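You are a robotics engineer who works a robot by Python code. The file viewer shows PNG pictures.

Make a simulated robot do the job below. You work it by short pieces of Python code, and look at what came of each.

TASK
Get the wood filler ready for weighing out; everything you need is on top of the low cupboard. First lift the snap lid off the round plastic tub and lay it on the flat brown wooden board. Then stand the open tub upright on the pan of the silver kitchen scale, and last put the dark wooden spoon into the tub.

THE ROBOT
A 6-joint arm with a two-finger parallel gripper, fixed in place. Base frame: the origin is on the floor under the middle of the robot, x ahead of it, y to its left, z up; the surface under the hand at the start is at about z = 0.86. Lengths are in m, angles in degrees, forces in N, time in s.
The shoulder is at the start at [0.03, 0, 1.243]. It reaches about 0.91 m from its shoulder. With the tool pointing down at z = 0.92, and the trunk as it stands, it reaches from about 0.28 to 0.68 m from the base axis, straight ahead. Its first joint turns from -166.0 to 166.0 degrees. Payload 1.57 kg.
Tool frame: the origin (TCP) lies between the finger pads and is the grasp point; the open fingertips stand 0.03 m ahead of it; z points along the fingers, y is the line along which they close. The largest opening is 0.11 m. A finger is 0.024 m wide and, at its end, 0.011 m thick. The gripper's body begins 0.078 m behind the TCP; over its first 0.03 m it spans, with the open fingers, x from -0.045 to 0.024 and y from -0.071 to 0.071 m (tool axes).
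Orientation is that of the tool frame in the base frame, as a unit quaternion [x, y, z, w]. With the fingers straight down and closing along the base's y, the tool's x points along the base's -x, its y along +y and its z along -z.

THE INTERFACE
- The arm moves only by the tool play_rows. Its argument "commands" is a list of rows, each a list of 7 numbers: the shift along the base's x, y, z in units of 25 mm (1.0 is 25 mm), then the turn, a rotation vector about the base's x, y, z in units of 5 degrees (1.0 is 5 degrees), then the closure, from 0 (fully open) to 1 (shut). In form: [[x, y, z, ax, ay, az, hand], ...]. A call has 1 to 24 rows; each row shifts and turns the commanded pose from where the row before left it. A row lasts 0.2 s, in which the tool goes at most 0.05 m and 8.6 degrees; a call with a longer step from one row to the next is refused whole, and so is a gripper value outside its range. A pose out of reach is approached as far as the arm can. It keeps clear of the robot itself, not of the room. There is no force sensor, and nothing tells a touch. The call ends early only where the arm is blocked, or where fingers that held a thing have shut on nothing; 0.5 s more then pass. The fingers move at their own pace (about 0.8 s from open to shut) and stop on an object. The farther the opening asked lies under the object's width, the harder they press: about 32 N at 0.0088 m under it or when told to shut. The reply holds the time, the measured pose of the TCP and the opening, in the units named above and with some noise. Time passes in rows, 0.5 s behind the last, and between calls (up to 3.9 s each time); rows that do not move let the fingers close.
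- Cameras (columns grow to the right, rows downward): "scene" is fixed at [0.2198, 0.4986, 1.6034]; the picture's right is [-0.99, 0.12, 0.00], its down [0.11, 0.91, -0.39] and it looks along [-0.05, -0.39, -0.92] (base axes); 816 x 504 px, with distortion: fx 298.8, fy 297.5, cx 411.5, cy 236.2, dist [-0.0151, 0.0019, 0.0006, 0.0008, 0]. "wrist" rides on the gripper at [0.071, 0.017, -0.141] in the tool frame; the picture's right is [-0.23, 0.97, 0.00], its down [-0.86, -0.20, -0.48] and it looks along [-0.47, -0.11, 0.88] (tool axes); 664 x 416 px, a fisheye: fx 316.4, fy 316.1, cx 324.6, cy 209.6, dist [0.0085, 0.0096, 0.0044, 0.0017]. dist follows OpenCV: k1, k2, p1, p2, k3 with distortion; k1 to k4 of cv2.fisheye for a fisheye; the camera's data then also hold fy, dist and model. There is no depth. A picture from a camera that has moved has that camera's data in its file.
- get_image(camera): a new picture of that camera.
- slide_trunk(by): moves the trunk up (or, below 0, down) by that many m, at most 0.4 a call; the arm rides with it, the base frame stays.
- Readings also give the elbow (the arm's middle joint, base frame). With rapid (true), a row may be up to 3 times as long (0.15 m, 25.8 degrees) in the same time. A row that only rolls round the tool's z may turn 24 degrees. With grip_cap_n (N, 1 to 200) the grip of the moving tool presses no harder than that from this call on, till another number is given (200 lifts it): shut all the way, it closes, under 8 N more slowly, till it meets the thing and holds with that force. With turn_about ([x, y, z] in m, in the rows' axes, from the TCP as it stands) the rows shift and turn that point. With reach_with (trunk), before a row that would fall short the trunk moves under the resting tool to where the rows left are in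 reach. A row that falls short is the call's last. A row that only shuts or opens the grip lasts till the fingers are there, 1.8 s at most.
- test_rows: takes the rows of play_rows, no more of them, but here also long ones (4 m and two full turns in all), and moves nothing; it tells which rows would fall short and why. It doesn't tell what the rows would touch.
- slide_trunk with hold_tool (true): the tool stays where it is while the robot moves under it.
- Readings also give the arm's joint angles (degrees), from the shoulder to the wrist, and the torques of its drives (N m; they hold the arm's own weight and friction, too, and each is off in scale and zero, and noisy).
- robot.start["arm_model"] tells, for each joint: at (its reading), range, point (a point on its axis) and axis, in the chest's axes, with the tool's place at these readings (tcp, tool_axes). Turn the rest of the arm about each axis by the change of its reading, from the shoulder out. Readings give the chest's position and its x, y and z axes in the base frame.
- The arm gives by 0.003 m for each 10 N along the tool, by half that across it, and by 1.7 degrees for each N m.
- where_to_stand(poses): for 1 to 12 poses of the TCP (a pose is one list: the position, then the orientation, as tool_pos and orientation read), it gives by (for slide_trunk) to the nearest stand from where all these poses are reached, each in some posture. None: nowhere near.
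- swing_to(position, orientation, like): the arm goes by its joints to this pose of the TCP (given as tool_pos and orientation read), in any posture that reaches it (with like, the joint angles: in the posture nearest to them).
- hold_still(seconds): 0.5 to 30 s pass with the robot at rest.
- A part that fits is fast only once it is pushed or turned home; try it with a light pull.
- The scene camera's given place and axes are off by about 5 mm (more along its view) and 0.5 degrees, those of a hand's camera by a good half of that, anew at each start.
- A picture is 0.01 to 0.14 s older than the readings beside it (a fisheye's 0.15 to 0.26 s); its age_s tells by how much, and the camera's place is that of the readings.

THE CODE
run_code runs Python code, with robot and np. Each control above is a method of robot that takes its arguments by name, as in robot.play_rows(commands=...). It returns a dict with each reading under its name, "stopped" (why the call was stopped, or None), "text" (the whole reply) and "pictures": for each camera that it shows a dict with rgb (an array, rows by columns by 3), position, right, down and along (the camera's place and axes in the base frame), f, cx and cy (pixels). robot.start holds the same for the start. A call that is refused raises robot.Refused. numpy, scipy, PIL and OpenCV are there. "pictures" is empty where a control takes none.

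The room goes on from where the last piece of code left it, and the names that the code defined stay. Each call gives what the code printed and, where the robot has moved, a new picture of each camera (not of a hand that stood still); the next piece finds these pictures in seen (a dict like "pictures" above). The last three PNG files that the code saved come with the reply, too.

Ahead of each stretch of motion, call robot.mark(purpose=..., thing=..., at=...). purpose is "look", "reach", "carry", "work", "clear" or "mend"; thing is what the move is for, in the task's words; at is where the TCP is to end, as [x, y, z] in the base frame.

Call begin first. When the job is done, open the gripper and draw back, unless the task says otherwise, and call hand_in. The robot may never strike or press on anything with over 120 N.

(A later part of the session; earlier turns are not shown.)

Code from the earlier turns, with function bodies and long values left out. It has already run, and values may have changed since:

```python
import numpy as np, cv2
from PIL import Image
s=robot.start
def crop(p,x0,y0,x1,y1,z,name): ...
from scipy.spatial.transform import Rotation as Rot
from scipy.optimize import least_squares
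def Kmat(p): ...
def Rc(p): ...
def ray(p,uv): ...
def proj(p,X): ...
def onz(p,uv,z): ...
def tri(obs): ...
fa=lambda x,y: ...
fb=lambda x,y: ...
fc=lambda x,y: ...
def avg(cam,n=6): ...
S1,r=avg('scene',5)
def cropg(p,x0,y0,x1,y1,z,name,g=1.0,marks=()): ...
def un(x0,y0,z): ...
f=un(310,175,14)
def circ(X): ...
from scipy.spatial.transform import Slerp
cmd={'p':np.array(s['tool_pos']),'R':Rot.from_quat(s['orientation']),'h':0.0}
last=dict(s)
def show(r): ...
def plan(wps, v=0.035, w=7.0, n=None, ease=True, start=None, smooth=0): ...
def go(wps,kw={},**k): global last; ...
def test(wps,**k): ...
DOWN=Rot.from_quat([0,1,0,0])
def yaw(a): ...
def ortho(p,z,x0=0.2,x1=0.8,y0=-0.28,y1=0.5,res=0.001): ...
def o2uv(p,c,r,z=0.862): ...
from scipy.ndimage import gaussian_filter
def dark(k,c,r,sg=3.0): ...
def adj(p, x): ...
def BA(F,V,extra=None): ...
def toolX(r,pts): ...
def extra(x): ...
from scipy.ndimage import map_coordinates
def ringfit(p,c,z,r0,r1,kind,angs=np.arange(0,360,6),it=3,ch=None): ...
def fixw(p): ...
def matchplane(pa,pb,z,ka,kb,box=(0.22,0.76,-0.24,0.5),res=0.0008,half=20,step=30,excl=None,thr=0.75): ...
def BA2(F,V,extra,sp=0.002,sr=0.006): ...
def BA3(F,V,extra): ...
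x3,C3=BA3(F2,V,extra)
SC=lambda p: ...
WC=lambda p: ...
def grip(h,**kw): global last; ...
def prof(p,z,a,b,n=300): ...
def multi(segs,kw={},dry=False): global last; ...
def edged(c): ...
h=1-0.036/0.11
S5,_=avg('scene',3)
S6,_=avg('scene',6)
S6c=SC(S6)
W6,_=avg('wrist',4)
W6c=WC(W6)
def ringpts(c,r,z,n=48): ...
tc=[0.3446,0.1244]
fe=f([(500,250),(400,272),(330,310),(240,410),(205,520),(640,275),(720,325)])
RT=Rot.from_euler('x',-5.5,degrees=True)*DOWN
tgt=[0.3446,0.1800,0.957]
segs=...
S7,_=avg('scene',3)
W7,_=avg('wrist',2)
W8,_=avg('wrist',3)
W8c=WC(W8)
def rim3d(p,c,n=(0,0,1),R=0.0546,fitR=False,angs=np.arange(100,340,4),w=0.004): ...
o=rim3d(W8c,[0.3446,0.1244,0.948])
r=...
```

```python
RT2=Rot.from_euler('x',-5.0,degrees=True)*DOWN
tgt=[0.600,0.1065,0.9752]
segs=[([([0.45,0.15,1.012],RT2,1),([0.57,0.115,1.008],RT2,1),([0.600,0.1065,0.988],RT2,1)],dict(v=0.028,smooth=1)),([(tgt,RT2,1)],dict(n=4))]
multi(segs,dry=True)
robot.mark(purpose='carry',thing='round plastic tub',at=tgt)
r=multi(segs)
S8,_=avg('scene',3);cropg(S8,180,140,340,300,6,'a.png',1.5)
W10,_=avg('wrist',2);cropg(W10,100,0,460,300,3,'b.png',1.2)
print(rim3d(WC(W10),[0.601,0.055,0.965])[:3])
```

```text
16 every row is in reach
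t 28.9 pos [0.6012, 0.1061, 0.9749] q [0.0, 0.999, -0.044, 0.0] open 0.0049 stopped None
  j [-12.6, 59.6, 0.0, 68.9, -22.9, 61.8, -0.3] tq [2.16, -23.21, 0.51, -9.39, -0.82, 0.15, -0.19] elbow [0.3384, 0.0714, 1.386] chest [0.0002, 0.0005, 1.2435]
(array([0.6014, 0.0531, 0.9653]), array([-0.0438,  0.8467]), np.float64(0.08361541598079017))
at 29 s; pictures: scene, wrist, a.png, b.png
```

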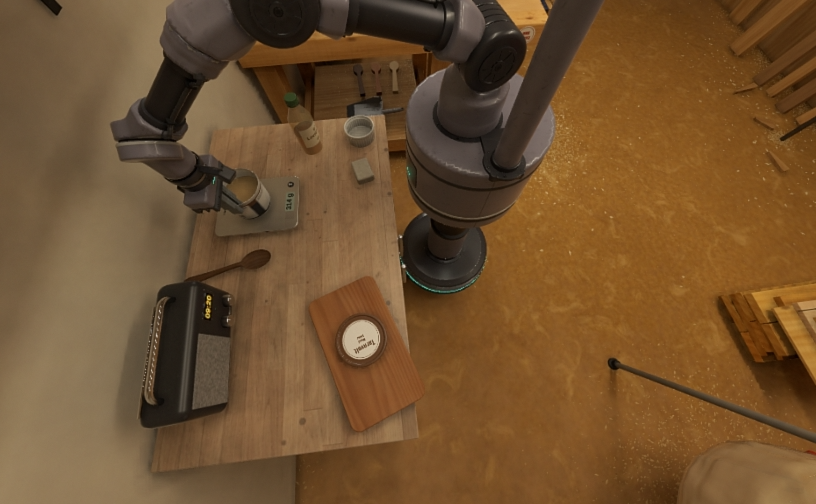

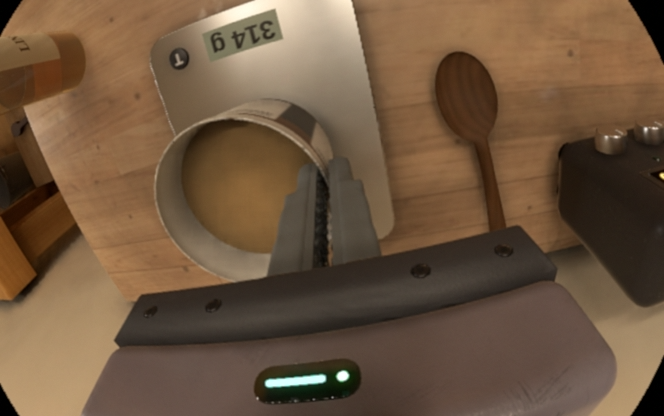

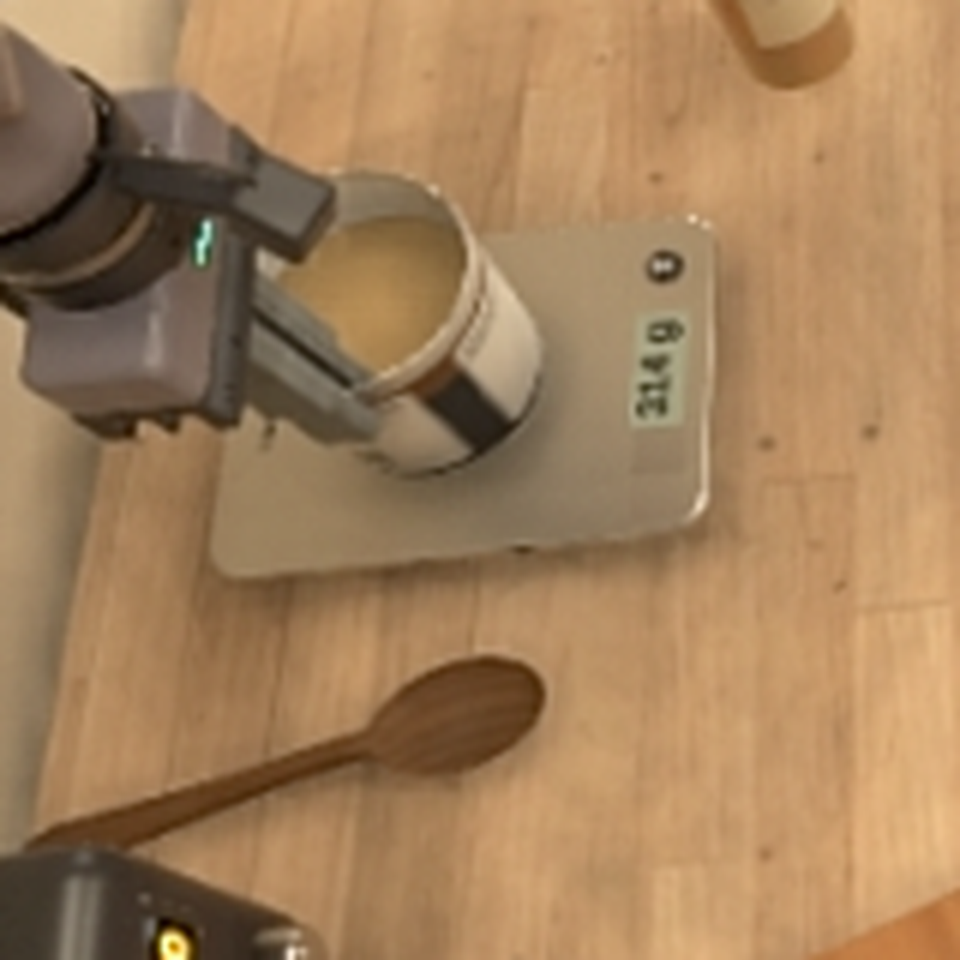

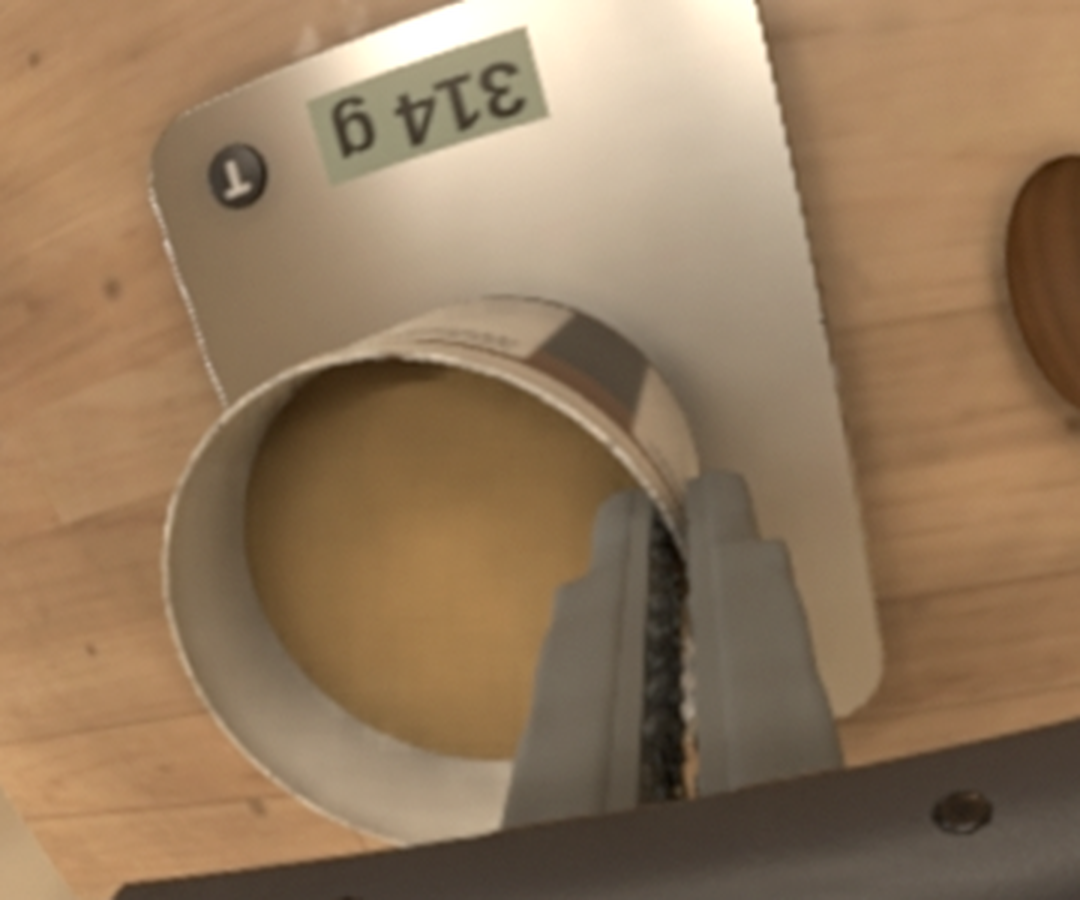

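```python
robot.mark(purpose='clear',thing='round plastic tub',at=[0.600,0.111,1.02])
r=grip(h)
W11,_=avg('wrist',4);W11c=WC(W11);S9,_=avg('scene',4);S9c=SC(S9)
TUB=rim3d(W11c,[0.601,0.055,0.965]);print(TUB[:3])
row=[]
for p in(C3['S'],C3['W0'],W11c):
    o=np.clip(ortho(p,0.868,0.52,0.80,0.16,0.31,0.00035)*1.7,0,255).astype(np.uint8)
    for g in np.arange(0.54,0.8,0.02): i=int(round((g-0.52)/0.00035));o[min(i,len(o)-1),:]=o[min(i,len(o)-1),:]*0.75
    for g in np.arange(0.18,0.31,0.02): i=int(round((g-0.16)/0.00035));o[:,i]=o[:,i]*0.75
    row.append(o)
Image.fromarray(np.hstack(row)).save('a.png')
cropg(W11,410,30,664,320,4,'b.png',1.7)
cropg(S1,130,235,290,440,5,'c.png',1.9)
```

```text
t 29.8 pos [0.6006, 0.1058, 0.9736] q [-0.001, 0.999, -0.042, 0.0] open 0.0361 stopped None
  j [-12.5, 59.5, 0.0, 69.2, -22.4, 61.3, -0.6] tq [2.41, -19.82, 0.4, -8.58, -0.46, 0.19, -0.15] elbow [0.3365, 0.0705, 1.387] chest [-0.0001, 0.0005, 1.2435]
(array([0.6022, 0.0535, 0.9641]), array([ 0.104 , -0.1084]), np.float64(0.07550844948337604))
at 30 s; pictures: scene, wrist, a.png, b.png, c.png
```

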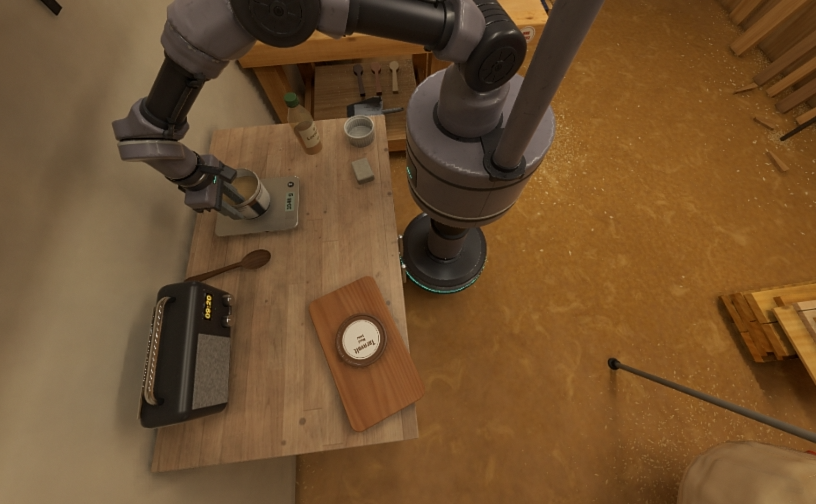

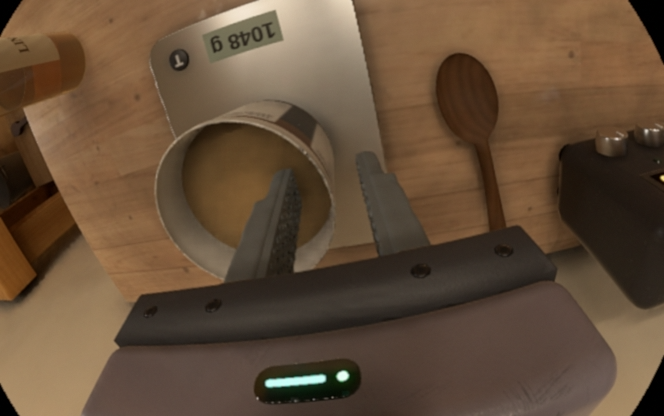

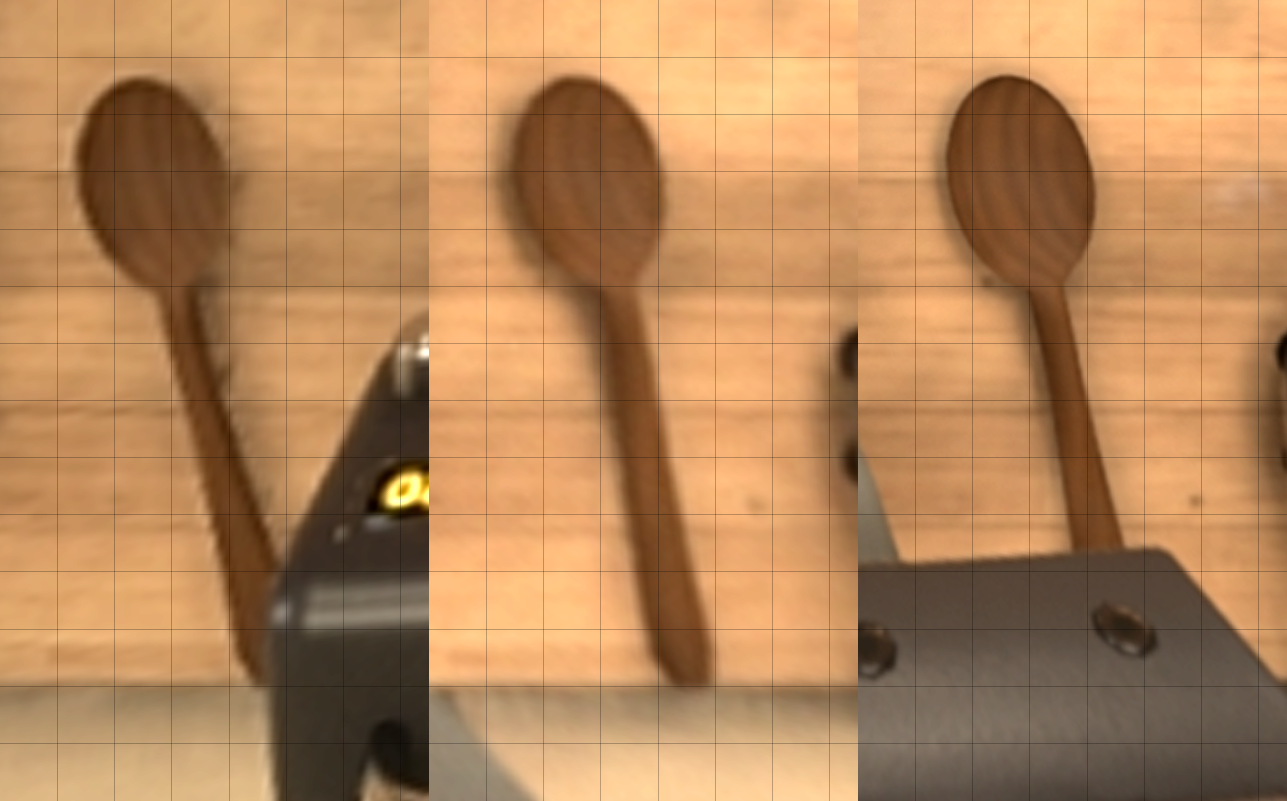

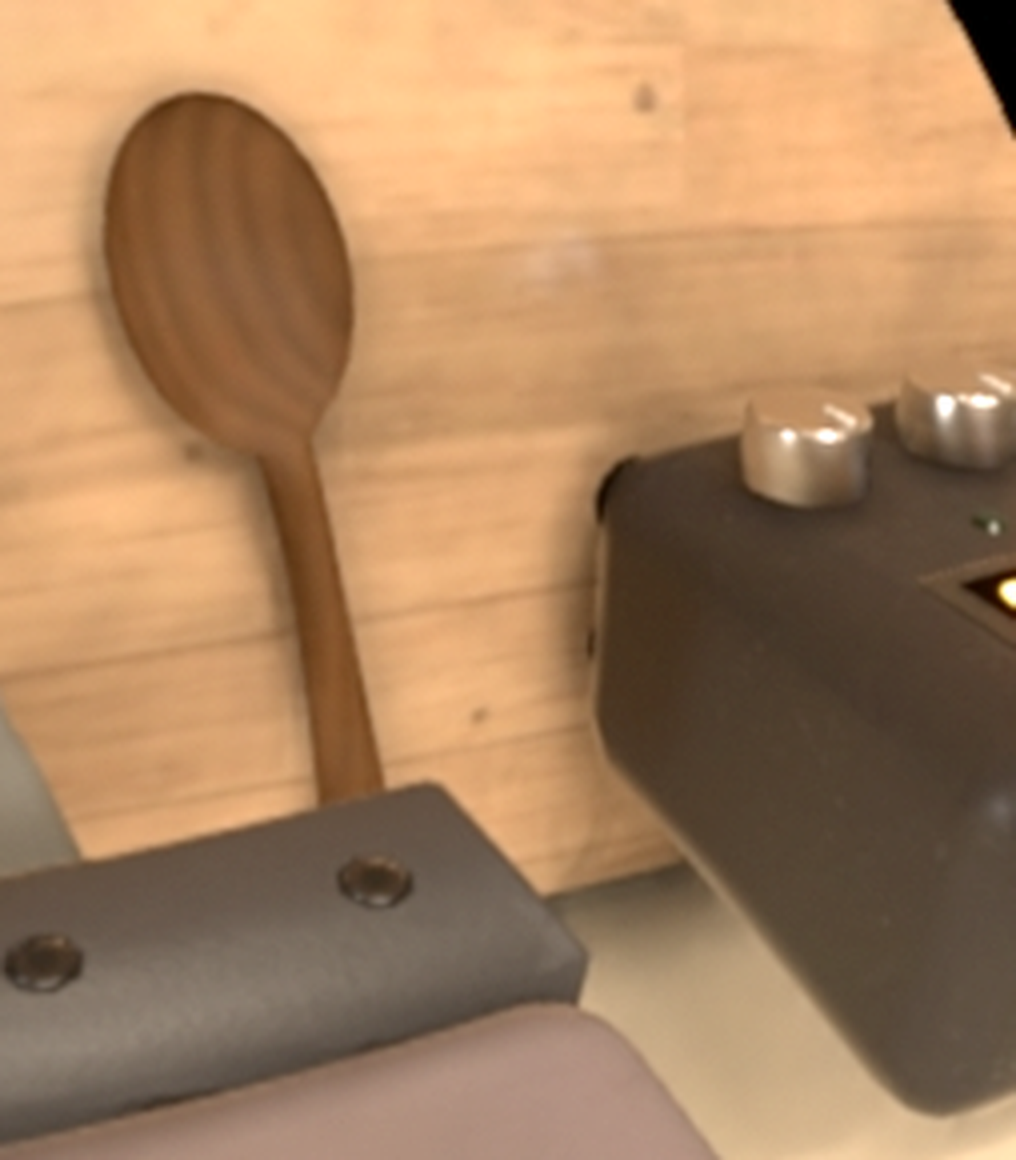

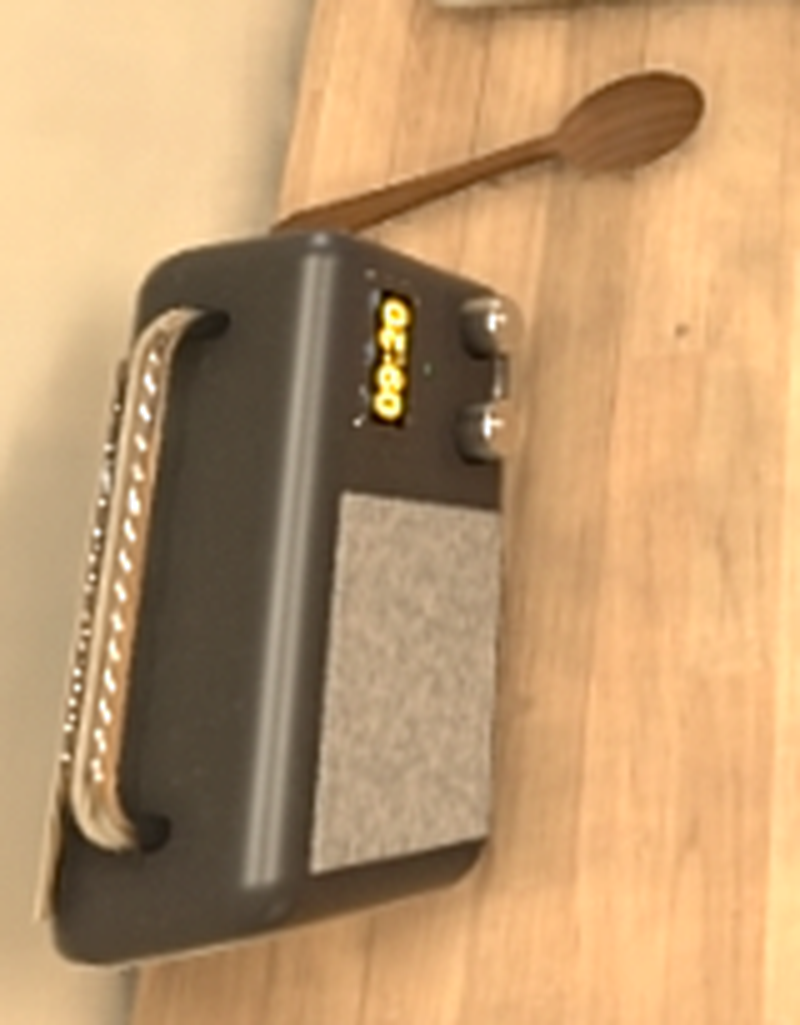

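```python
fS=un(130,235,5);fW=un(410,30,4)
print('top rear',tri([(C3['S'],fS((145,272))),(W11c,fW((925,1112))),(C3['W0'],fc(1000,768))]))
print('top front',tri([(C3['S'],fS((320,238))),(C3['W0'],fc(1005,622))]))
print('foot',onz(W11c,fW([(600,490),(595,740)]),0.866))
for z in(1.0,1.05): print(onz(SC(S5),un(300,270,6)([(455,548),(615,532)]),z)-[0.2554,0.4375,0])
# handle centre line by two views
def hcent(p,x,z):
    X,I=prof(p,z,[x,0.2355+(x-0.675)*0.2-0.02],[x,0.2355+(x-0.675)*0.2+0.02],200);g=I[:,2];t=g.min()+0.4*(np.percentile(g,80)-g.min());i=np.where(g<t)[0];return X[i[0],1],X[i[-1],1]
for xx_ in(0.63,0.65,0.67,0.69,0.705):
    print(xx_,[np.round(hcent(p,xx_,0.867),4) for p in(C3['S'],C3['W0'],W11c)])
def RS(yw,pitch,roll=0): return Rot.from_euler('z',yw,degrees=True)*Rot.from_euler('y',-pitch,degrees=True)*Rot.from_euler('x',roll,degrees=True)*DOWN
AM=s['arm_model']
def fk(q,chest=(0,0.0005,1.2435)):
    R=np.eye(3);t=np.zeros(3);pts=[]
    for i in range(7):
        a=np.array(AM['axis'][i]);p=np.array(AM['point'][i]);pts.append(R@p+t+chest)
        if np.linalg.norm(a)<0.5: continue
        Ri=Rot.from_rotvec(a/np.linalg.norm(a)*np.radians(q[i]-AM['at'][i])).as_matrix();t=t+R@(p-Ri@p);R=R@Ri
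    return R@np.array(AM['tcp'])+t+chest,Rot.from_matrix(R@np.array(AM['tool_axes']).T),np.array(pts)
def ik(p,R,q0):
    def res(q):
        a,b,_=fk(q);return np.r_[(a-p)*1000,np.degrees((b*R.inv()).as_rotvec())*3,(q-q0)*0.003]
    so=least_squares(res,np.array(q0,float));return so.x,np.abs(so.fun[:6]).max()
q0=np.array(last['joint angles']);print(fk(q0)[0])
for pt in(10,15,20,25):
    R=RS(11.3,pt);p=np.array([0.677,0.236,0.864])-R.apply([0,0,0.03]);q,e=ik(p,R,q0);print(pt,q.round(0),round(e,2),(p+R.apply([[-0.024,0.062,-0.078],[-0.024,0.062,-0.12],[-0.045,0,-0.078]])).round(3).tolist())
```

```text
top rear (array([0.704 , 0.3108, 1.0052]), [array([0.8, 0.1]), array([-0.5,  0.8]), array([0.3, 0.4])])
top front (array([0.6414, 0.3019, 0.9988]), [array([ 0.1, -0. ]), array([0. , 0.1])])
foot [[0.6418 0.3089 0.866 ]
 [0.7109 0.3169 0.866 ]]
[[ 0.0258  0.0554  1.    ]
 [-0.0235  0.0565  1.    ]]
[[ 0.0205  0.0562  1.05  ]
 [-0.0247  0.0572  1.05  ]]
0.63 [array([0.2178, 0.2306]), array([0.2168, 0.2338]), array([0.2208, 0.2338])]
0.65 [array([0.2214, 0.2392]), array([0.2208, 0.2384]), array([0.224 , 0.2382])]
0.67 [array([0.2274, 0.2404]), array([0.2246, 0.242 ]), array([0.2284, 0.2426])]
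0.69 [array([0.2314, 0.2476]), array([0.2279, 0.246 ]), array([0.2318, 0.2476])]
0.705 [array([0.2344, 0.2523]), array([0.2307, 0.2494]), array([0.2342, 0.2514])]
[0.6009 0.1068 0.9745]
10 [-21.  83.   0.  35. -18.  61.  -6.] 0.0 [[0.67, 0.298, 0.975], [0.662, 0.296, 1.016], [0.702, 0.241, 0.978]]
15 [-21.  77.  -0.  50. -16.  45.   1.] 0.0 [[0.66, 0.296, 0.975], [0.65, 0.294, 1.015], [0.692, 0.239, 0.98]]
20 [-21.  73.   0.  60. -16.  32.   8.] 0.0 [[0.651, 0.294, 0.974], [0.637, 0.291, 1.013], [0.682, 0.237, 0.981]]
25 [-22.  71.  -0.  67. -20.  21.  18.] 0.0 [[0.641, 0.292, 0.972], [0.624, 0.289, 1.01], [0.672, 0.235, 0.981]]
at 30 s; pictures: none, as the robot has not moved
```

```python
RP=RS(11.3,18,3);print(RP.apply([0,0,1]))
tip=np.array([0.692,0.2396,0.8660]);PG=tip-RP.apply([0,0,0.03]);print(PG)
q,e=ik(PG,RP,q0);print(q.round(0))
for yw in(5.3,-15,-30,-45):
    qq=q.copy();out=[]
    Rf=RS(yw,58,3);u=np.array([np.cos(np.radians(yw)),np.sin(np.radians(yw)),0]);pf=np.array([0.602,0.0535,0.99])+0.068*u-Rf.apply([0,0,0.03])
    sl=Slerp([0,1],Rot.concatenate([RP,Rf]))
    for t in np.linspace(0,1,9):
        qq,e=ik(PG*(1-t)+pf*t+[0,0,0.16*(1-t)],sl(t),qq);out.append(qq[4:].round(0).tolist())
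    print(yw,out)
pre=PG+np.array([-0.004,-0.001,0.028])
segs=[([([0.600,0.1105,1.022],RT2,h),([0.612,0.15,1.04],RS(3,5,-2),h),([0.655,0.215,0.995],RS(9,14,3),0.7),(pre,RP,0.71)],dict(v=0.026,smooth=1)),([(None,None,None)],dict(n=1))]
multi(segs,dry=True)
robot.mark(purpose='reach',thing='dark wooden spoon',at=PG.tolist())
r=multi(segs)
W12,_=avg('wrist',4);W12c=WC(W12);S10,_=avg('scene',4)
for xx_ in(0.63,0.65,0.67,0.69,0.705):
    print(xx_,[np.round(np.mean(hcent(p,xx_,0.867)),4) for p in(C3['S'],W11c,W12c)],np.diff(hcent(W12c,xx_,0.867)))
print('tip',toolX(r,[0,0,0.03]),'cmd',cmd['p'])
cropg(S10,140,150,320,330,5,'a.png',1.6);cropg(W12,200,0,664,300,2,'b.png',1.4)
```

```text
[ 0.2924  0.1118 -0.9498]
[0.6832 0.2362 0.8945]
[-20.  77.  -0.  50. -10.  41.  -3.]
5.3 [[-14.0, 55.0, -7.0], [-11.0, 40.0, -3.0], [-8.0, 26.0, 1.0], [-7.0, 13.0, 5.0], [57.0, -0.0, -54.0], [2.0, -13.0, 7.0], [3.0, -25.0, 11.0], [4.0, -37.0, 14.0], [6.0, -49.0, 17.0]]
-15 [[-14.0, 55.0, -7.0], [-14.0, 40.0, 2.0], [-19.0, 27.0, 15.0], [-35.0, 16.0, 38.0], [-85.0, 11.0, 92.0], [-130.0, 17.0, 136.0], [-149.0, 28.0, 151.0], [-158.0, 39.0, 157.0], [-164.0, 50.0, 159.0]]
-30 [[-14.0, 55.0, -7.0], [-17.0, 40.0, 6.0], [-26.0, 29.0, 24.0], [-47.0, 21.0, 52.0], [-81.0, 19.0, 90.0], [-109.0, 25.0, 119.0], [-124.0, 33.0, 135.0], [-133.0, 43.0, 143.0], [-139.0, 52.0, 149.0]]
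-45 [[-14.0, 55.0, -7.0], [-19.0, 41.0, 9.0], [-31.0, 31.0, 31.0], [-53.0, 27.0, 60.0], [-77.0, 28.0, 88.0], [-95.0, 33.0, 109.0], [-106.0, 41.0, 123.0], [-113.0, 49.0, 131.0], [-116.0, 57.0, 137.0]]
13 every row is in reach
t 32.8 pos [0.6793, 0.2355, 0.9234] q [-0.101, 0.983, 0.04, 0.15] open 0.0329 stopped None
  j [-19.7, 72.6, 0.0, 53.6, -10.0, 41.6, -3.4] tq [2.61, -21.82, 0.44, -8.89, -0.22, -0.3, -0.18] elbow [0.3478, 0.113, 1.3102] chest [-0.0003, 0.0006, 1.2435]
0.63 [np.float64(0.2242), np.float64(0.2273), np.float64(0.2251)] [0.0127]
0.65 [np.float64(0.2303), np.float64(0.2311), np.float64(0.2297)] [0.0127]
0.67 [np.float64(0.2339), np.float64(0.2355), np.float64(0.2344)] [0.0133]
0.69 [np.float64(0.2395), np.float64(0.2397), np.float64(0.2393)] [0.0155]
0.705 [np.float64(0.2433), np.float64(0.2428), np.float64(0.2429)] [0.0171]
tip [0.6879 0.2388 0.8948] cmd [0.6792 0.2352 0.9225]
at 33 s; pictures: scene, wrist, a.png, b.png
```

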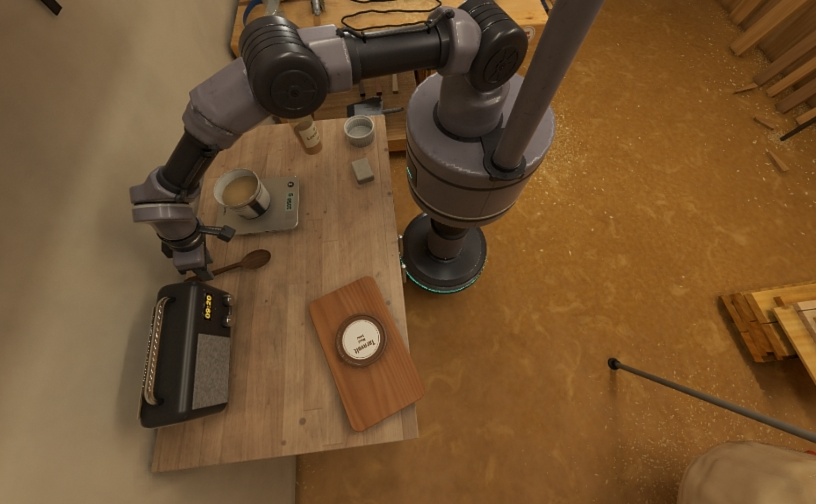

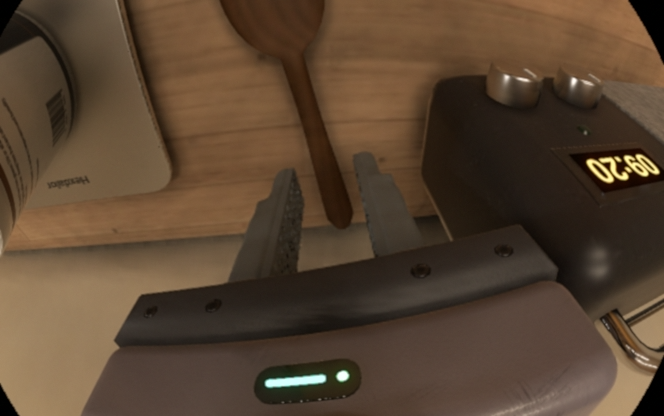

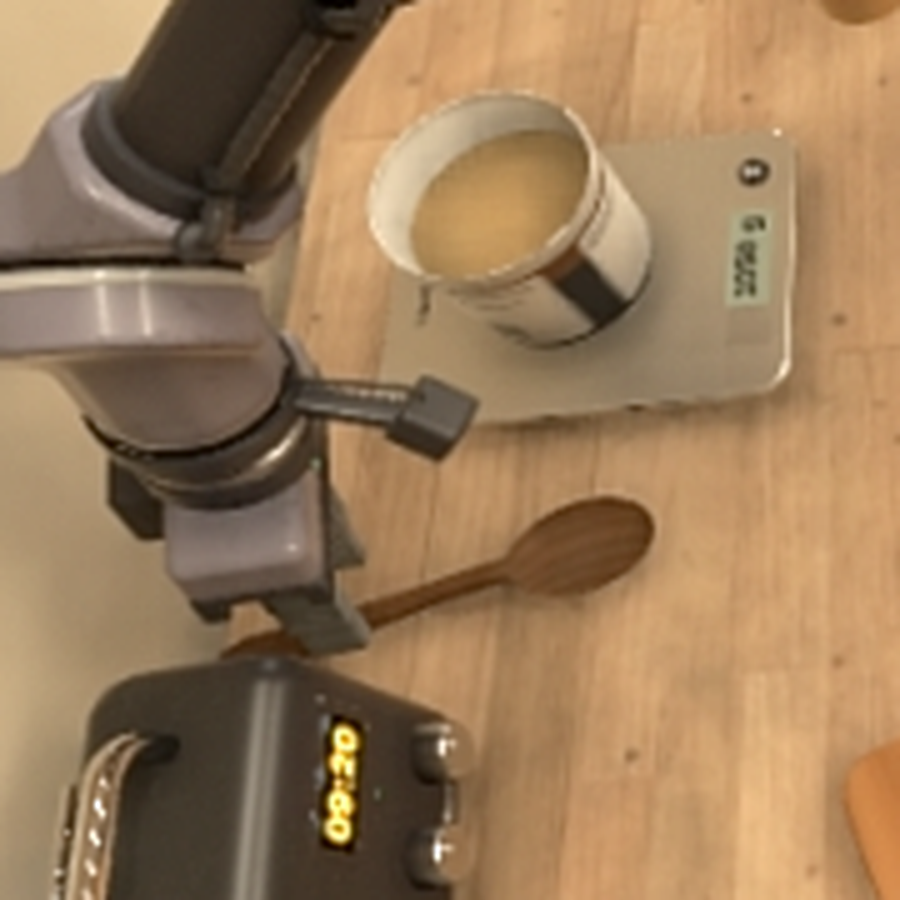

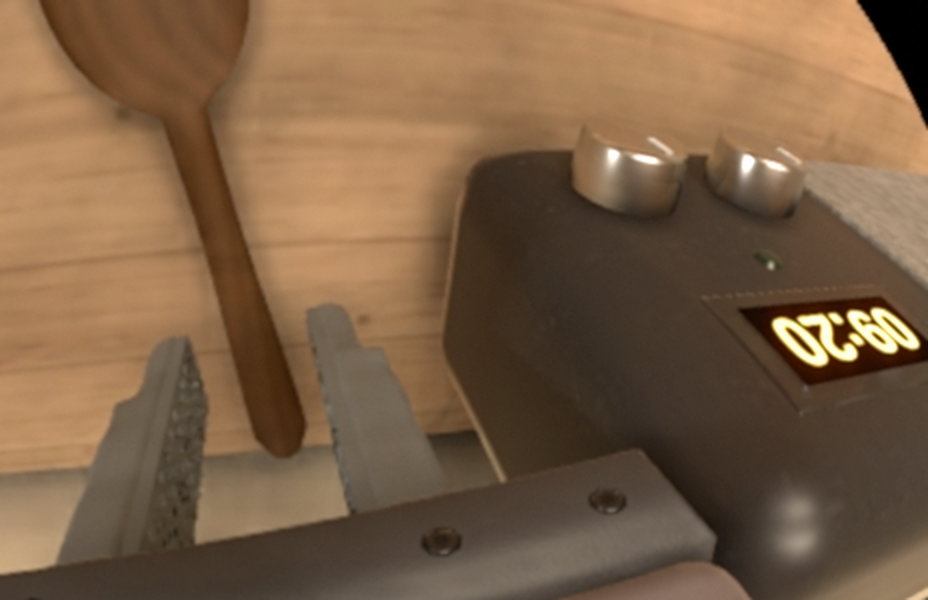

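```python
PG=PG+[0,0,-0.0004]
r=go([(PG,RP,0.71)],n=4)
RGS=dict(r)
r=grip(1.0,grip_cap_n=22);RGS=dict(r)
W13,_=avg('wrist',3);W13c=WC(W13)
if 0.009<r['opening']<0.02:
    robot.mark(purpose='carry',thing='dark wooden spoon',at=[0.65,0.058,1.0])
    r=go([(PG+[-0.002,-0.003,0.03],RP,1),([0.675,0.205,1.0],RS(10,20,2),1)],v=0.024)
W14,_=avg('wrist',3)
Image.fromarray(np.clip(np.hstack([W13['rgb'][:260,180:440],W14['rgb'][:260,180:440]])*1.5,0,255).astype(np.uint8)).resize((1300,650),Image.LANCZOS).save('a.png')
S11,_=avg('scene',4);cropg(S11,120,150,320,330,5,'b.png',1.6)
```

```text
t 33.9 pos [0.6845, 0.2376, 0.8939] q [-0.102, 0.983, 0.04, 0.15] open 0.0329 stopped None
  j [-19.7, 77.3, 0.0, 48.9, -10.0, 41.7, -3.5] tq [2.6, -22.51, 0.51, -8.88, -0.18, -0.28, -0.16] elbow [0.3524, 0.1158, 1.2847] chest [-0.0001, 0.0005, 1.2435]
t 35.1 pos [0.683, 0.2377, 0.8927] q [-0.101, 0.983, 0.04, 0.15] open 0.0148 stopped None
  j [-19.8, 77.4, 0.0, 48.8, -10.1, 41.6, -3.3] tq [2.24, -22.03, 0.55, -9.05, -0.29, -0.31, -0.13] elbow [0.3537, 0.1166, 1.2816] chest [-0.0002, 0.0005, 1.2435]
t 36.9 pos [0.6747, 0.2027, 1.001] q [-0.092, 0.98, 0.037, 0.171] open 0.0148 stopped None
  j [-17.6, 59.8, 0.0, 66.1, -10.5, 39.5, -3.0] tq [2.51, -20.57, 0.79, -9.61, -0.35, -0.27, -0.25] elbow [0.3292, 0.0954, 1.3819] chest [-0.0001, 0.0005, 1.2435]
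at 37 s; pictures: scene, wrist, a.png, b.png
```

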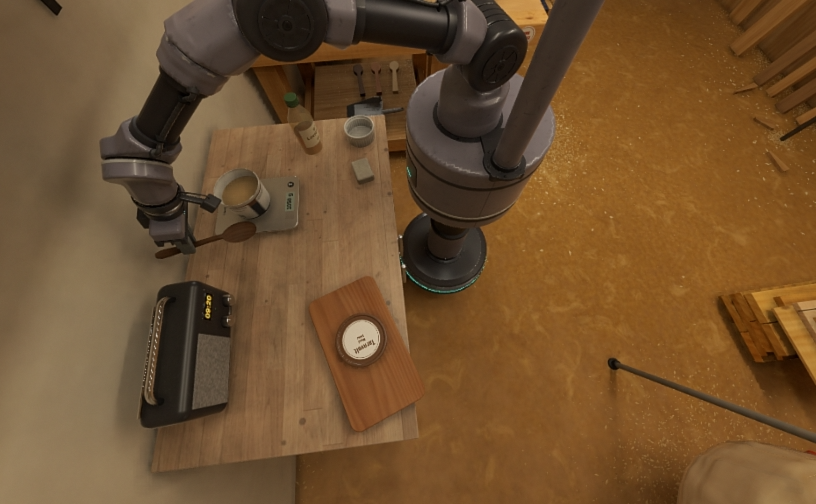

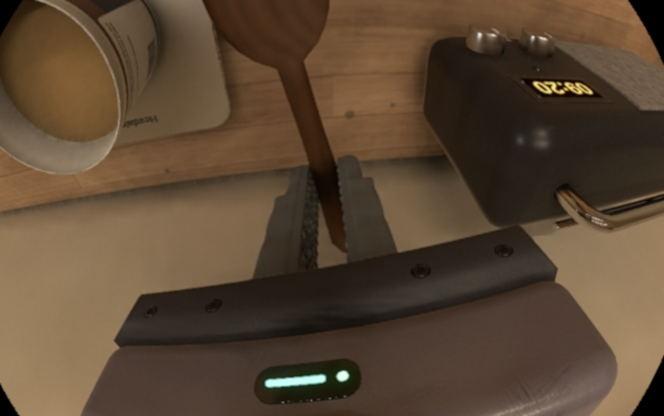

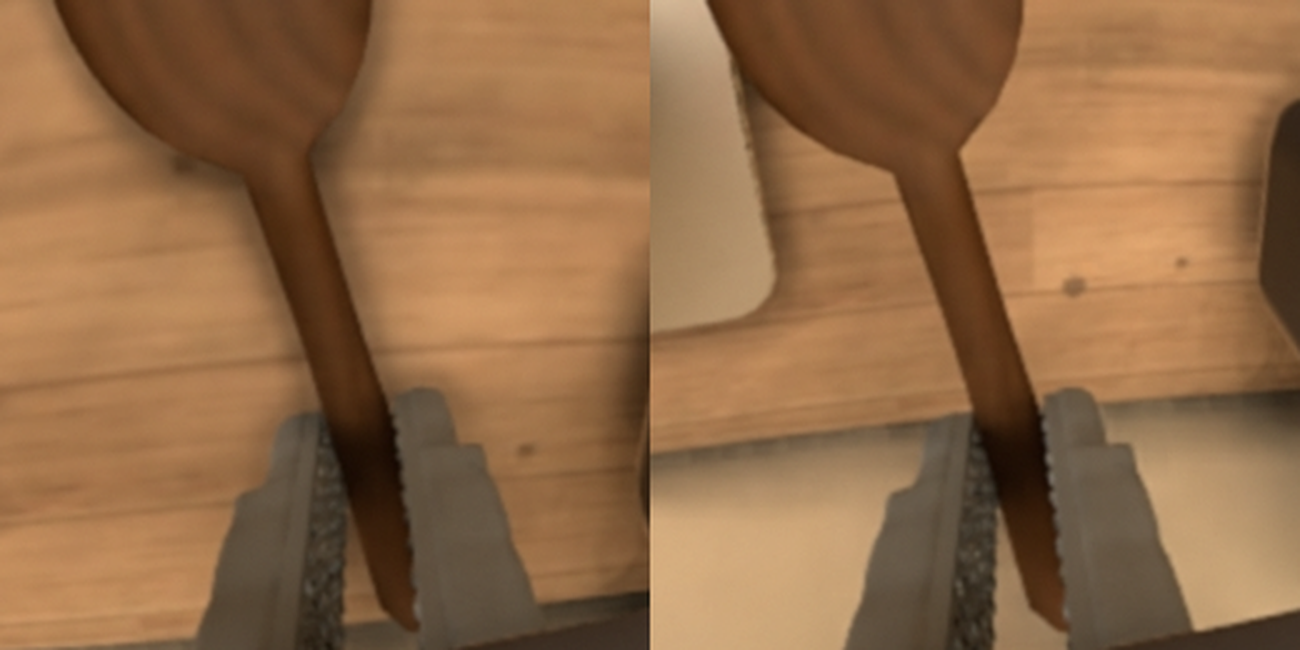

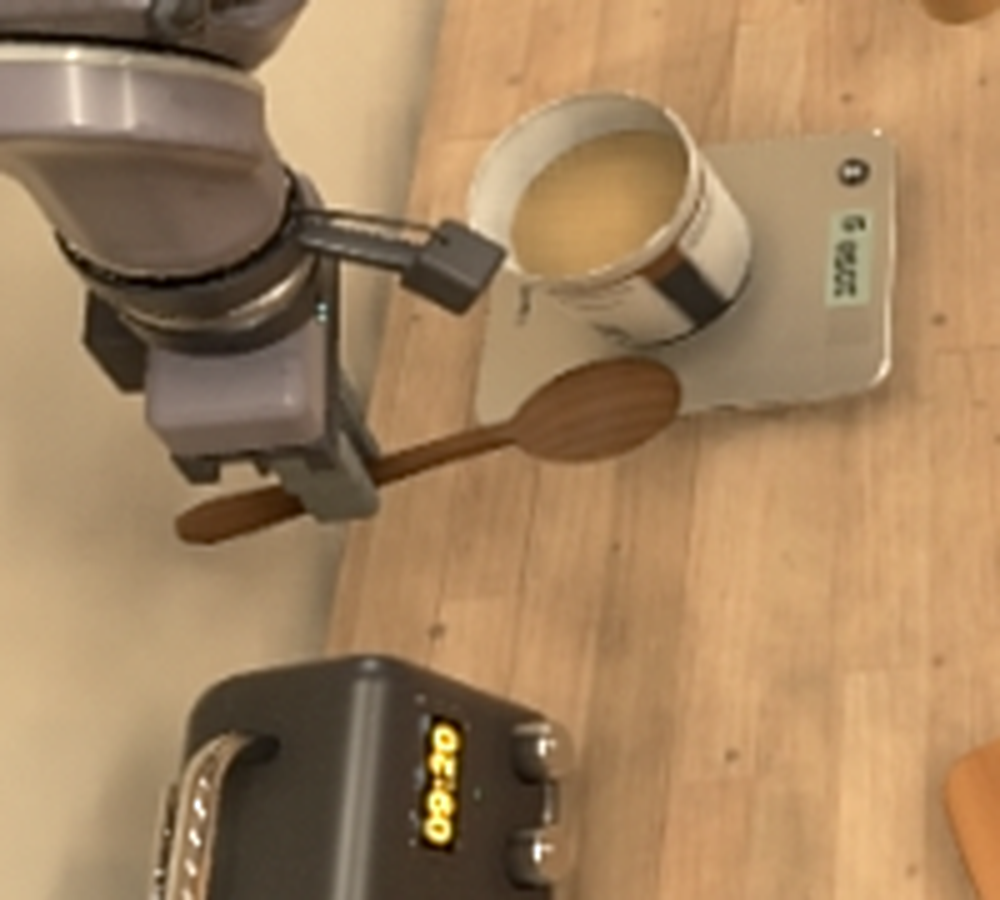

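```python
Rg=Rot.from_quat(RGS['orientation']);pg=np.array(RGS['tool_pos'])
ang=np.radians(11.5);u0=np.array([np.cos(ang),np.sin(ang),0]);v0=np.array([-np.sin(ang),np.cos(ang),0]);O=np.array([0.546,0.210,0.8593])
L=[]
for a in np.linspace(0,2*np.pi,24,endpoint=False): L.append([0.0375-0.0375*np.cos(a),0.0252*np.sin(a),0.0127])
for k in(0.85,0.5,0.0):
    for a in np.linspace(0,2*np.pi,12,endpoint=False): L.append([0.0375-0.0375*k*np.cos(a),0.0252*k*np.sin(a),0.009*k*k])
nb=len(L)
for ss in np.arange(0.075,0.221,0.003):
    for sv in(-0.006,0.006): L.append([ss,sv,0.006*(0.22-ss)/0.145])
L=np.array(L);SPW=O+L[:,:1]*u0+L[:,1:2]*v0+L[:,2:]*[0,0,1];SPT=Rg.inv().apply(SPW-pg)
cropg(S11,140,200,270,280,8,'a.png',1.7,marks=[(proj(SC(S11),toolX(last,SPT[np.r_[0:24,nb:len(L)]])),(0,255,0))])
W14,_=avg('wrist',2)
cropg(W14,0,0,400,260,3,'b.png',1.5,marks=[(proj(WC(W14),toolX(last,SPT[np.r_[0:24,nb:len(L)]])),(0,255,0))])
TC=np.array([0.602,0.0535]);ZR=0.9655
FING=np.array([[a,b,c] for a in(-.012,.012) for b in(-.027,-.008,.008,.027) for c in(.03,.01,-.01,-.03)])
def pose(th,yw,rt,zt):
    R=RS(yw,18+th,3);u=np.array([np.cos(np.radians(yw)),np.sin(np.radians(yw))]);return np.r_[TC-rt*u,zt]-R.apply(SPT[0]),R
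def clear(p,R,pts):
    X=p+R.apply(pts);rr=np.hypot(*(X[:,:2]-TC).T);zc=np.minimum(X[:,2],ZR);rm=0.053-0.08*(ZR-zc)
    return np.hypot(np.maximum(abs(rr-rm)-0.0022,0),X[:,2]-zc).min(),X[:,2].min()
def info(p,R): return 'bowl',np.round(clear(p,R,SPT[:nb]),4),'handle',round(clear(p,R,SPT[nb:])[0],4),'fing',round(clear(p,R,FING)[0],4),'xmax',round((p+R.apply(SPT))[:,0].max(),3),'cam',(p+R.apply([0.071,0.017,-0.141])).round(3)
YW=-30
A0=pose(25,YW,0.026,0.985);A1=pose(29,YW,0.038,0.932);A2=pose(45,YW,0.039,0.886)
qq=np.array(last['joint angles'])
for A in(A0,A1,A2):
    qq,e=ik(*A,qq);print(A[0],info(*A),qq.round(0))
mid=(np.array([0.668,0.13,1.05]),RS(-10,28,3))
segs=[([(*mid,1),(*A0,1),(*A1,1)],dict(v=0.022,w=5,smooth=1))]
def sim(segs):
    st=dict(cmd);rows=[]
    for wps,k in segs:
        rr,st=plan(wps,start=st,**k);rows+=rr
    p,R=cmd['p'].copy(),cmd['R'];qq=np.array(last['joint angles'])
    for r_ in rows:
        p=p+np.array(r_[:3])*0.025;R=Rot.from_rotvec(np.radians(np.array(r_[3:6])*5))*R;qq,e=ik(p,R,qq);print(p.round(3),*info(p,R),qq[4:].round(0))
sim(segs);multi(segs,dry=True)
```

```text
[0.6814 0.0081 1.0636] ('bowl', array([0.0315, 0.9818]), 'handle', np.float64(0.0459), 'fing', np.float64(0.0832), 'xmax', np.float64(0.759), 'cam', array([0.558, 0.091, 1.119])) [ -9.  46.  -0.  93. 105. -27. -62.]
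[0.666  0.017  1.0186] ('bowl', array([0.0101, 0.9294]), 'handle', np.float64(0.0067), 'fing', np.float64(0.0403), 'xmax', np.float64(0.743), 'cam', array([0.539, 0.101, 1.063])) [-11.  50.  -0.  98.  81. -32. -32.]
[0.6407 0.0316 1.    ] ('bowl', array([0.0054, 0.8856]), 'handle', np.float64(0.0), 'fing', np.float64(0.015), 'xmax', np.float64(0.713), 'cam', array([0.508, 0.119, 1.001])) [-17.  57.  -0. 106.  68. -60.   2.]
[0.674 0.196 1.006] bowl [0.0531 0.9668] handle 0.0736 fing 0.0833 xmax 0.755 cam [0.557 0.192 1.113] [-12.  38.   1.]
[0.673 0.183 1.014] bowl [0.0495 0.9728] handle 0.066 fing 0.0741 xmax 0.755 cam [0.553 0.186 1.118] [-14.  35.   7.]
[0.671 0.167 1.025] bowl [0.0464 0.9806] handle 0.0583 fing 0.0636 xmax 0.754 cam [0.549 0.179 1.125] [-18.  31.  15.]
[0.67  0.15  1.037] bowl [0.0443 0.9884] handle 0.0532 fing 0.0576 xmax 0.753 cam [0.545 0.171 1.133] [-22.  29.  24.]
[0.669 0.132 1.046] bowl [0.0434 0.9944] handle 0.0503 fing 0.0561 xmax 0.753 cam [0.544 0.162 1.139] [-28.  27.  34.]
[0.67  0.112 1.052] bowl [0.0372 0.9949] handle 0.0466 fing 0.0567 xmax 0.754 cam [0.543 0.152 1.138] [-36.  25.  45.]
[0.672 0.091 1.054] bowl [0.0304 0.9927] handle 0.0455 fing 0.0583 xmax 0.756 cam [0.544 0.14  1.135] [-47.  23.  58.]
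[0.675 0.07  1.057] bowl [0.0248 0.9901] handle 0.0455 fing 0.0614 xmax 0.757 cam [0.546 0.127 1.131] [-59.  23.  72.]
[0.677 0.049 1.059] bowl [0.0217 0.9872] handle 0.0475 fing 0.0666 xmax 0.758 cam [0.549 0.115 1.127] [-70.  23.  84.]
[0.679 0.028 1.061] bowl [0.0236 0.9839] handle 0.0474 fing 0.0739 xmax 0.759 cam [0.553 0.103 1.122] [-80.  25.  96.]
[0.679 0.014 1.057] bowl [0.0232 0.9751] handle 0.0403 fing 0.0748 xmax 0.756 cam [0.555 0.097 1.112] [-91.  27. 107.]
[0.674 0.012 1.043] bowl [0.0191 0.9581] handle 0.0267 fing 0.0633 xmax 0.752 cam [0.549 0.096 1.094] [-102.   28.  118.]
[0.669 0.015 1.029] bowl [0.0139 0.9406] handle 0.0144 fing 0.0493 xmax 0.747 cam [0.543 0.099 1.075] [-111.   30.  127.]
[0.666 0.017 1.019] bowl [0.0101 0.9294] handle 0.0067 fing 0.0403 xmax 0.743 cam [0.539 0.101 1.063] [-116.   32.  131.]
14 every row is in reach
at 37 s; pictures: scene, wrist, a.png, b.png
```

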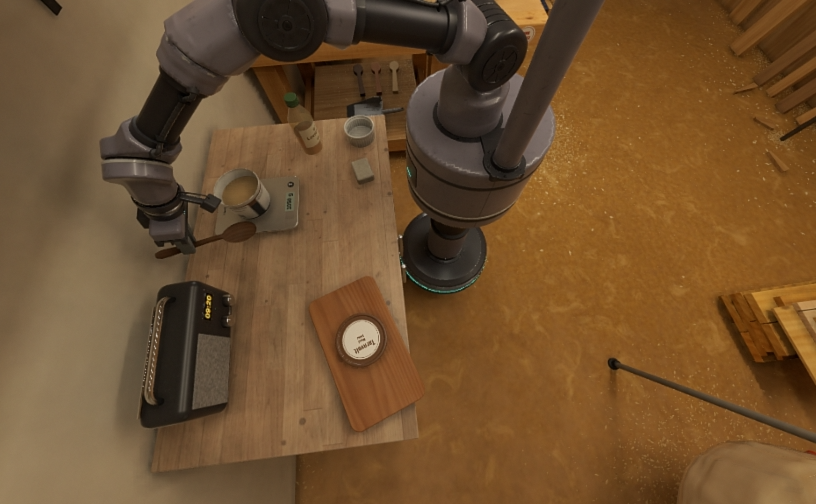

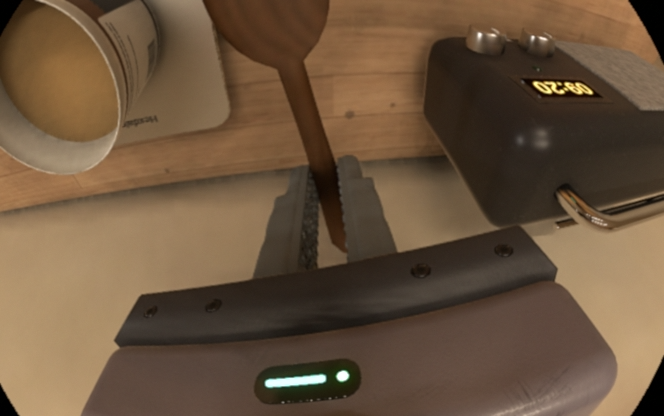

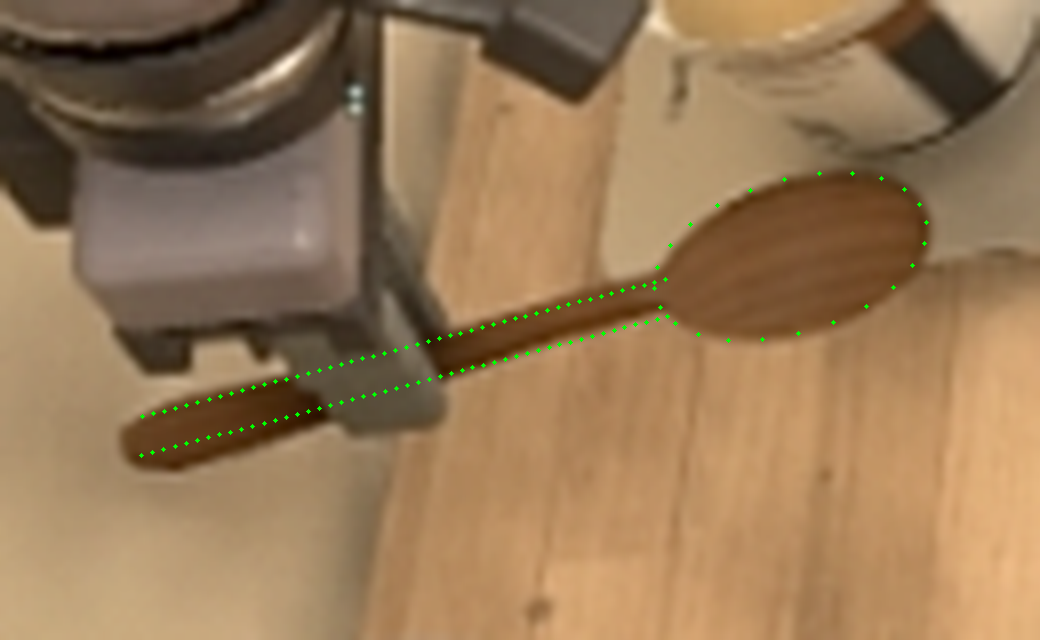

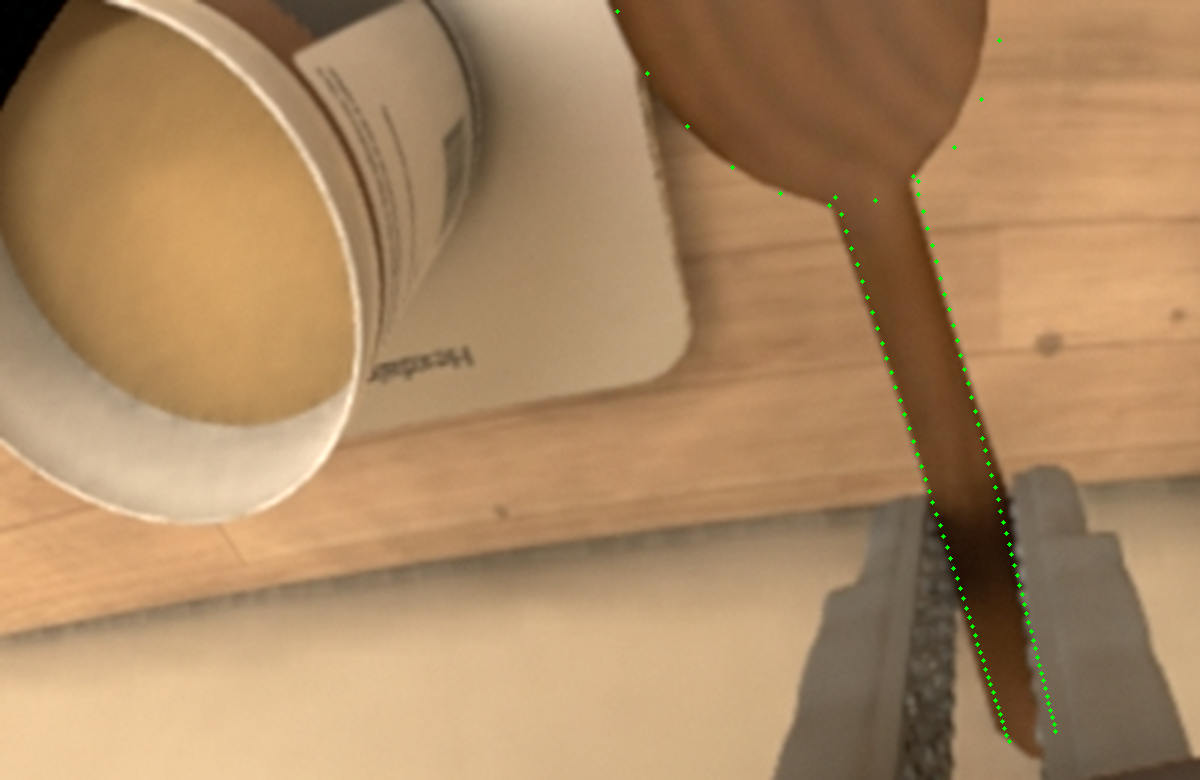

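```python
print('wall',onz(C3['S'],(296,485),0.0))
A1a=pose(28.3,YW,0.036,0.943)
segs=[([(*mid,1),(*A0,1),(*A1a,1)],dict(v=0.022,w=5,smooth=1)),([(*A1,1)],dict(n=2,ease=False)),([(None,None,None)],dict(n=1))]
robot.mark(purpose='carry',thing='dark wooden spoon',at=A1[0].tolist())
r=multi(segs);print(cmd['p'])
S12,_=avg('scene',5);W15,_=avg('wrist',3)
cropg(S12,170,130,320,250,7,'a.png',1.6,marks=[(proj(SC(S12),toolX(last,SPT[np.r_[0:24,nb:len(L):5]])),(0,255,0))])
cropg(W15,80,0,480,260,3,'b.png',1.5,marks=[(proj(WC(W15),toolX(last,SPT[np.r_[0:24,nb:len(L):5]])),(0,255,0))])
```

```text
wall [0.7643 0.9356 0.    ]
t 40.6 pos [0.6677, 0.0175, 1.0187] q [0.226, 0.889, -0.078, 0.39] open 0.0148 stopped None
  j [-11.1, 50.4, 0.0, 97.6, -115.0, 31.3, 130.9] tq [2.94, -18.66, 0.35, -7.93, -0.46, 0.51, -0.19] elbow [0.3126, 0.0572, 1.4341] chest [-0.0003, 0.0005, 1.2435]
[0.666  0.017  1.0186]
at 41 s; pictures: scene, wrist, a.png, b.png
```

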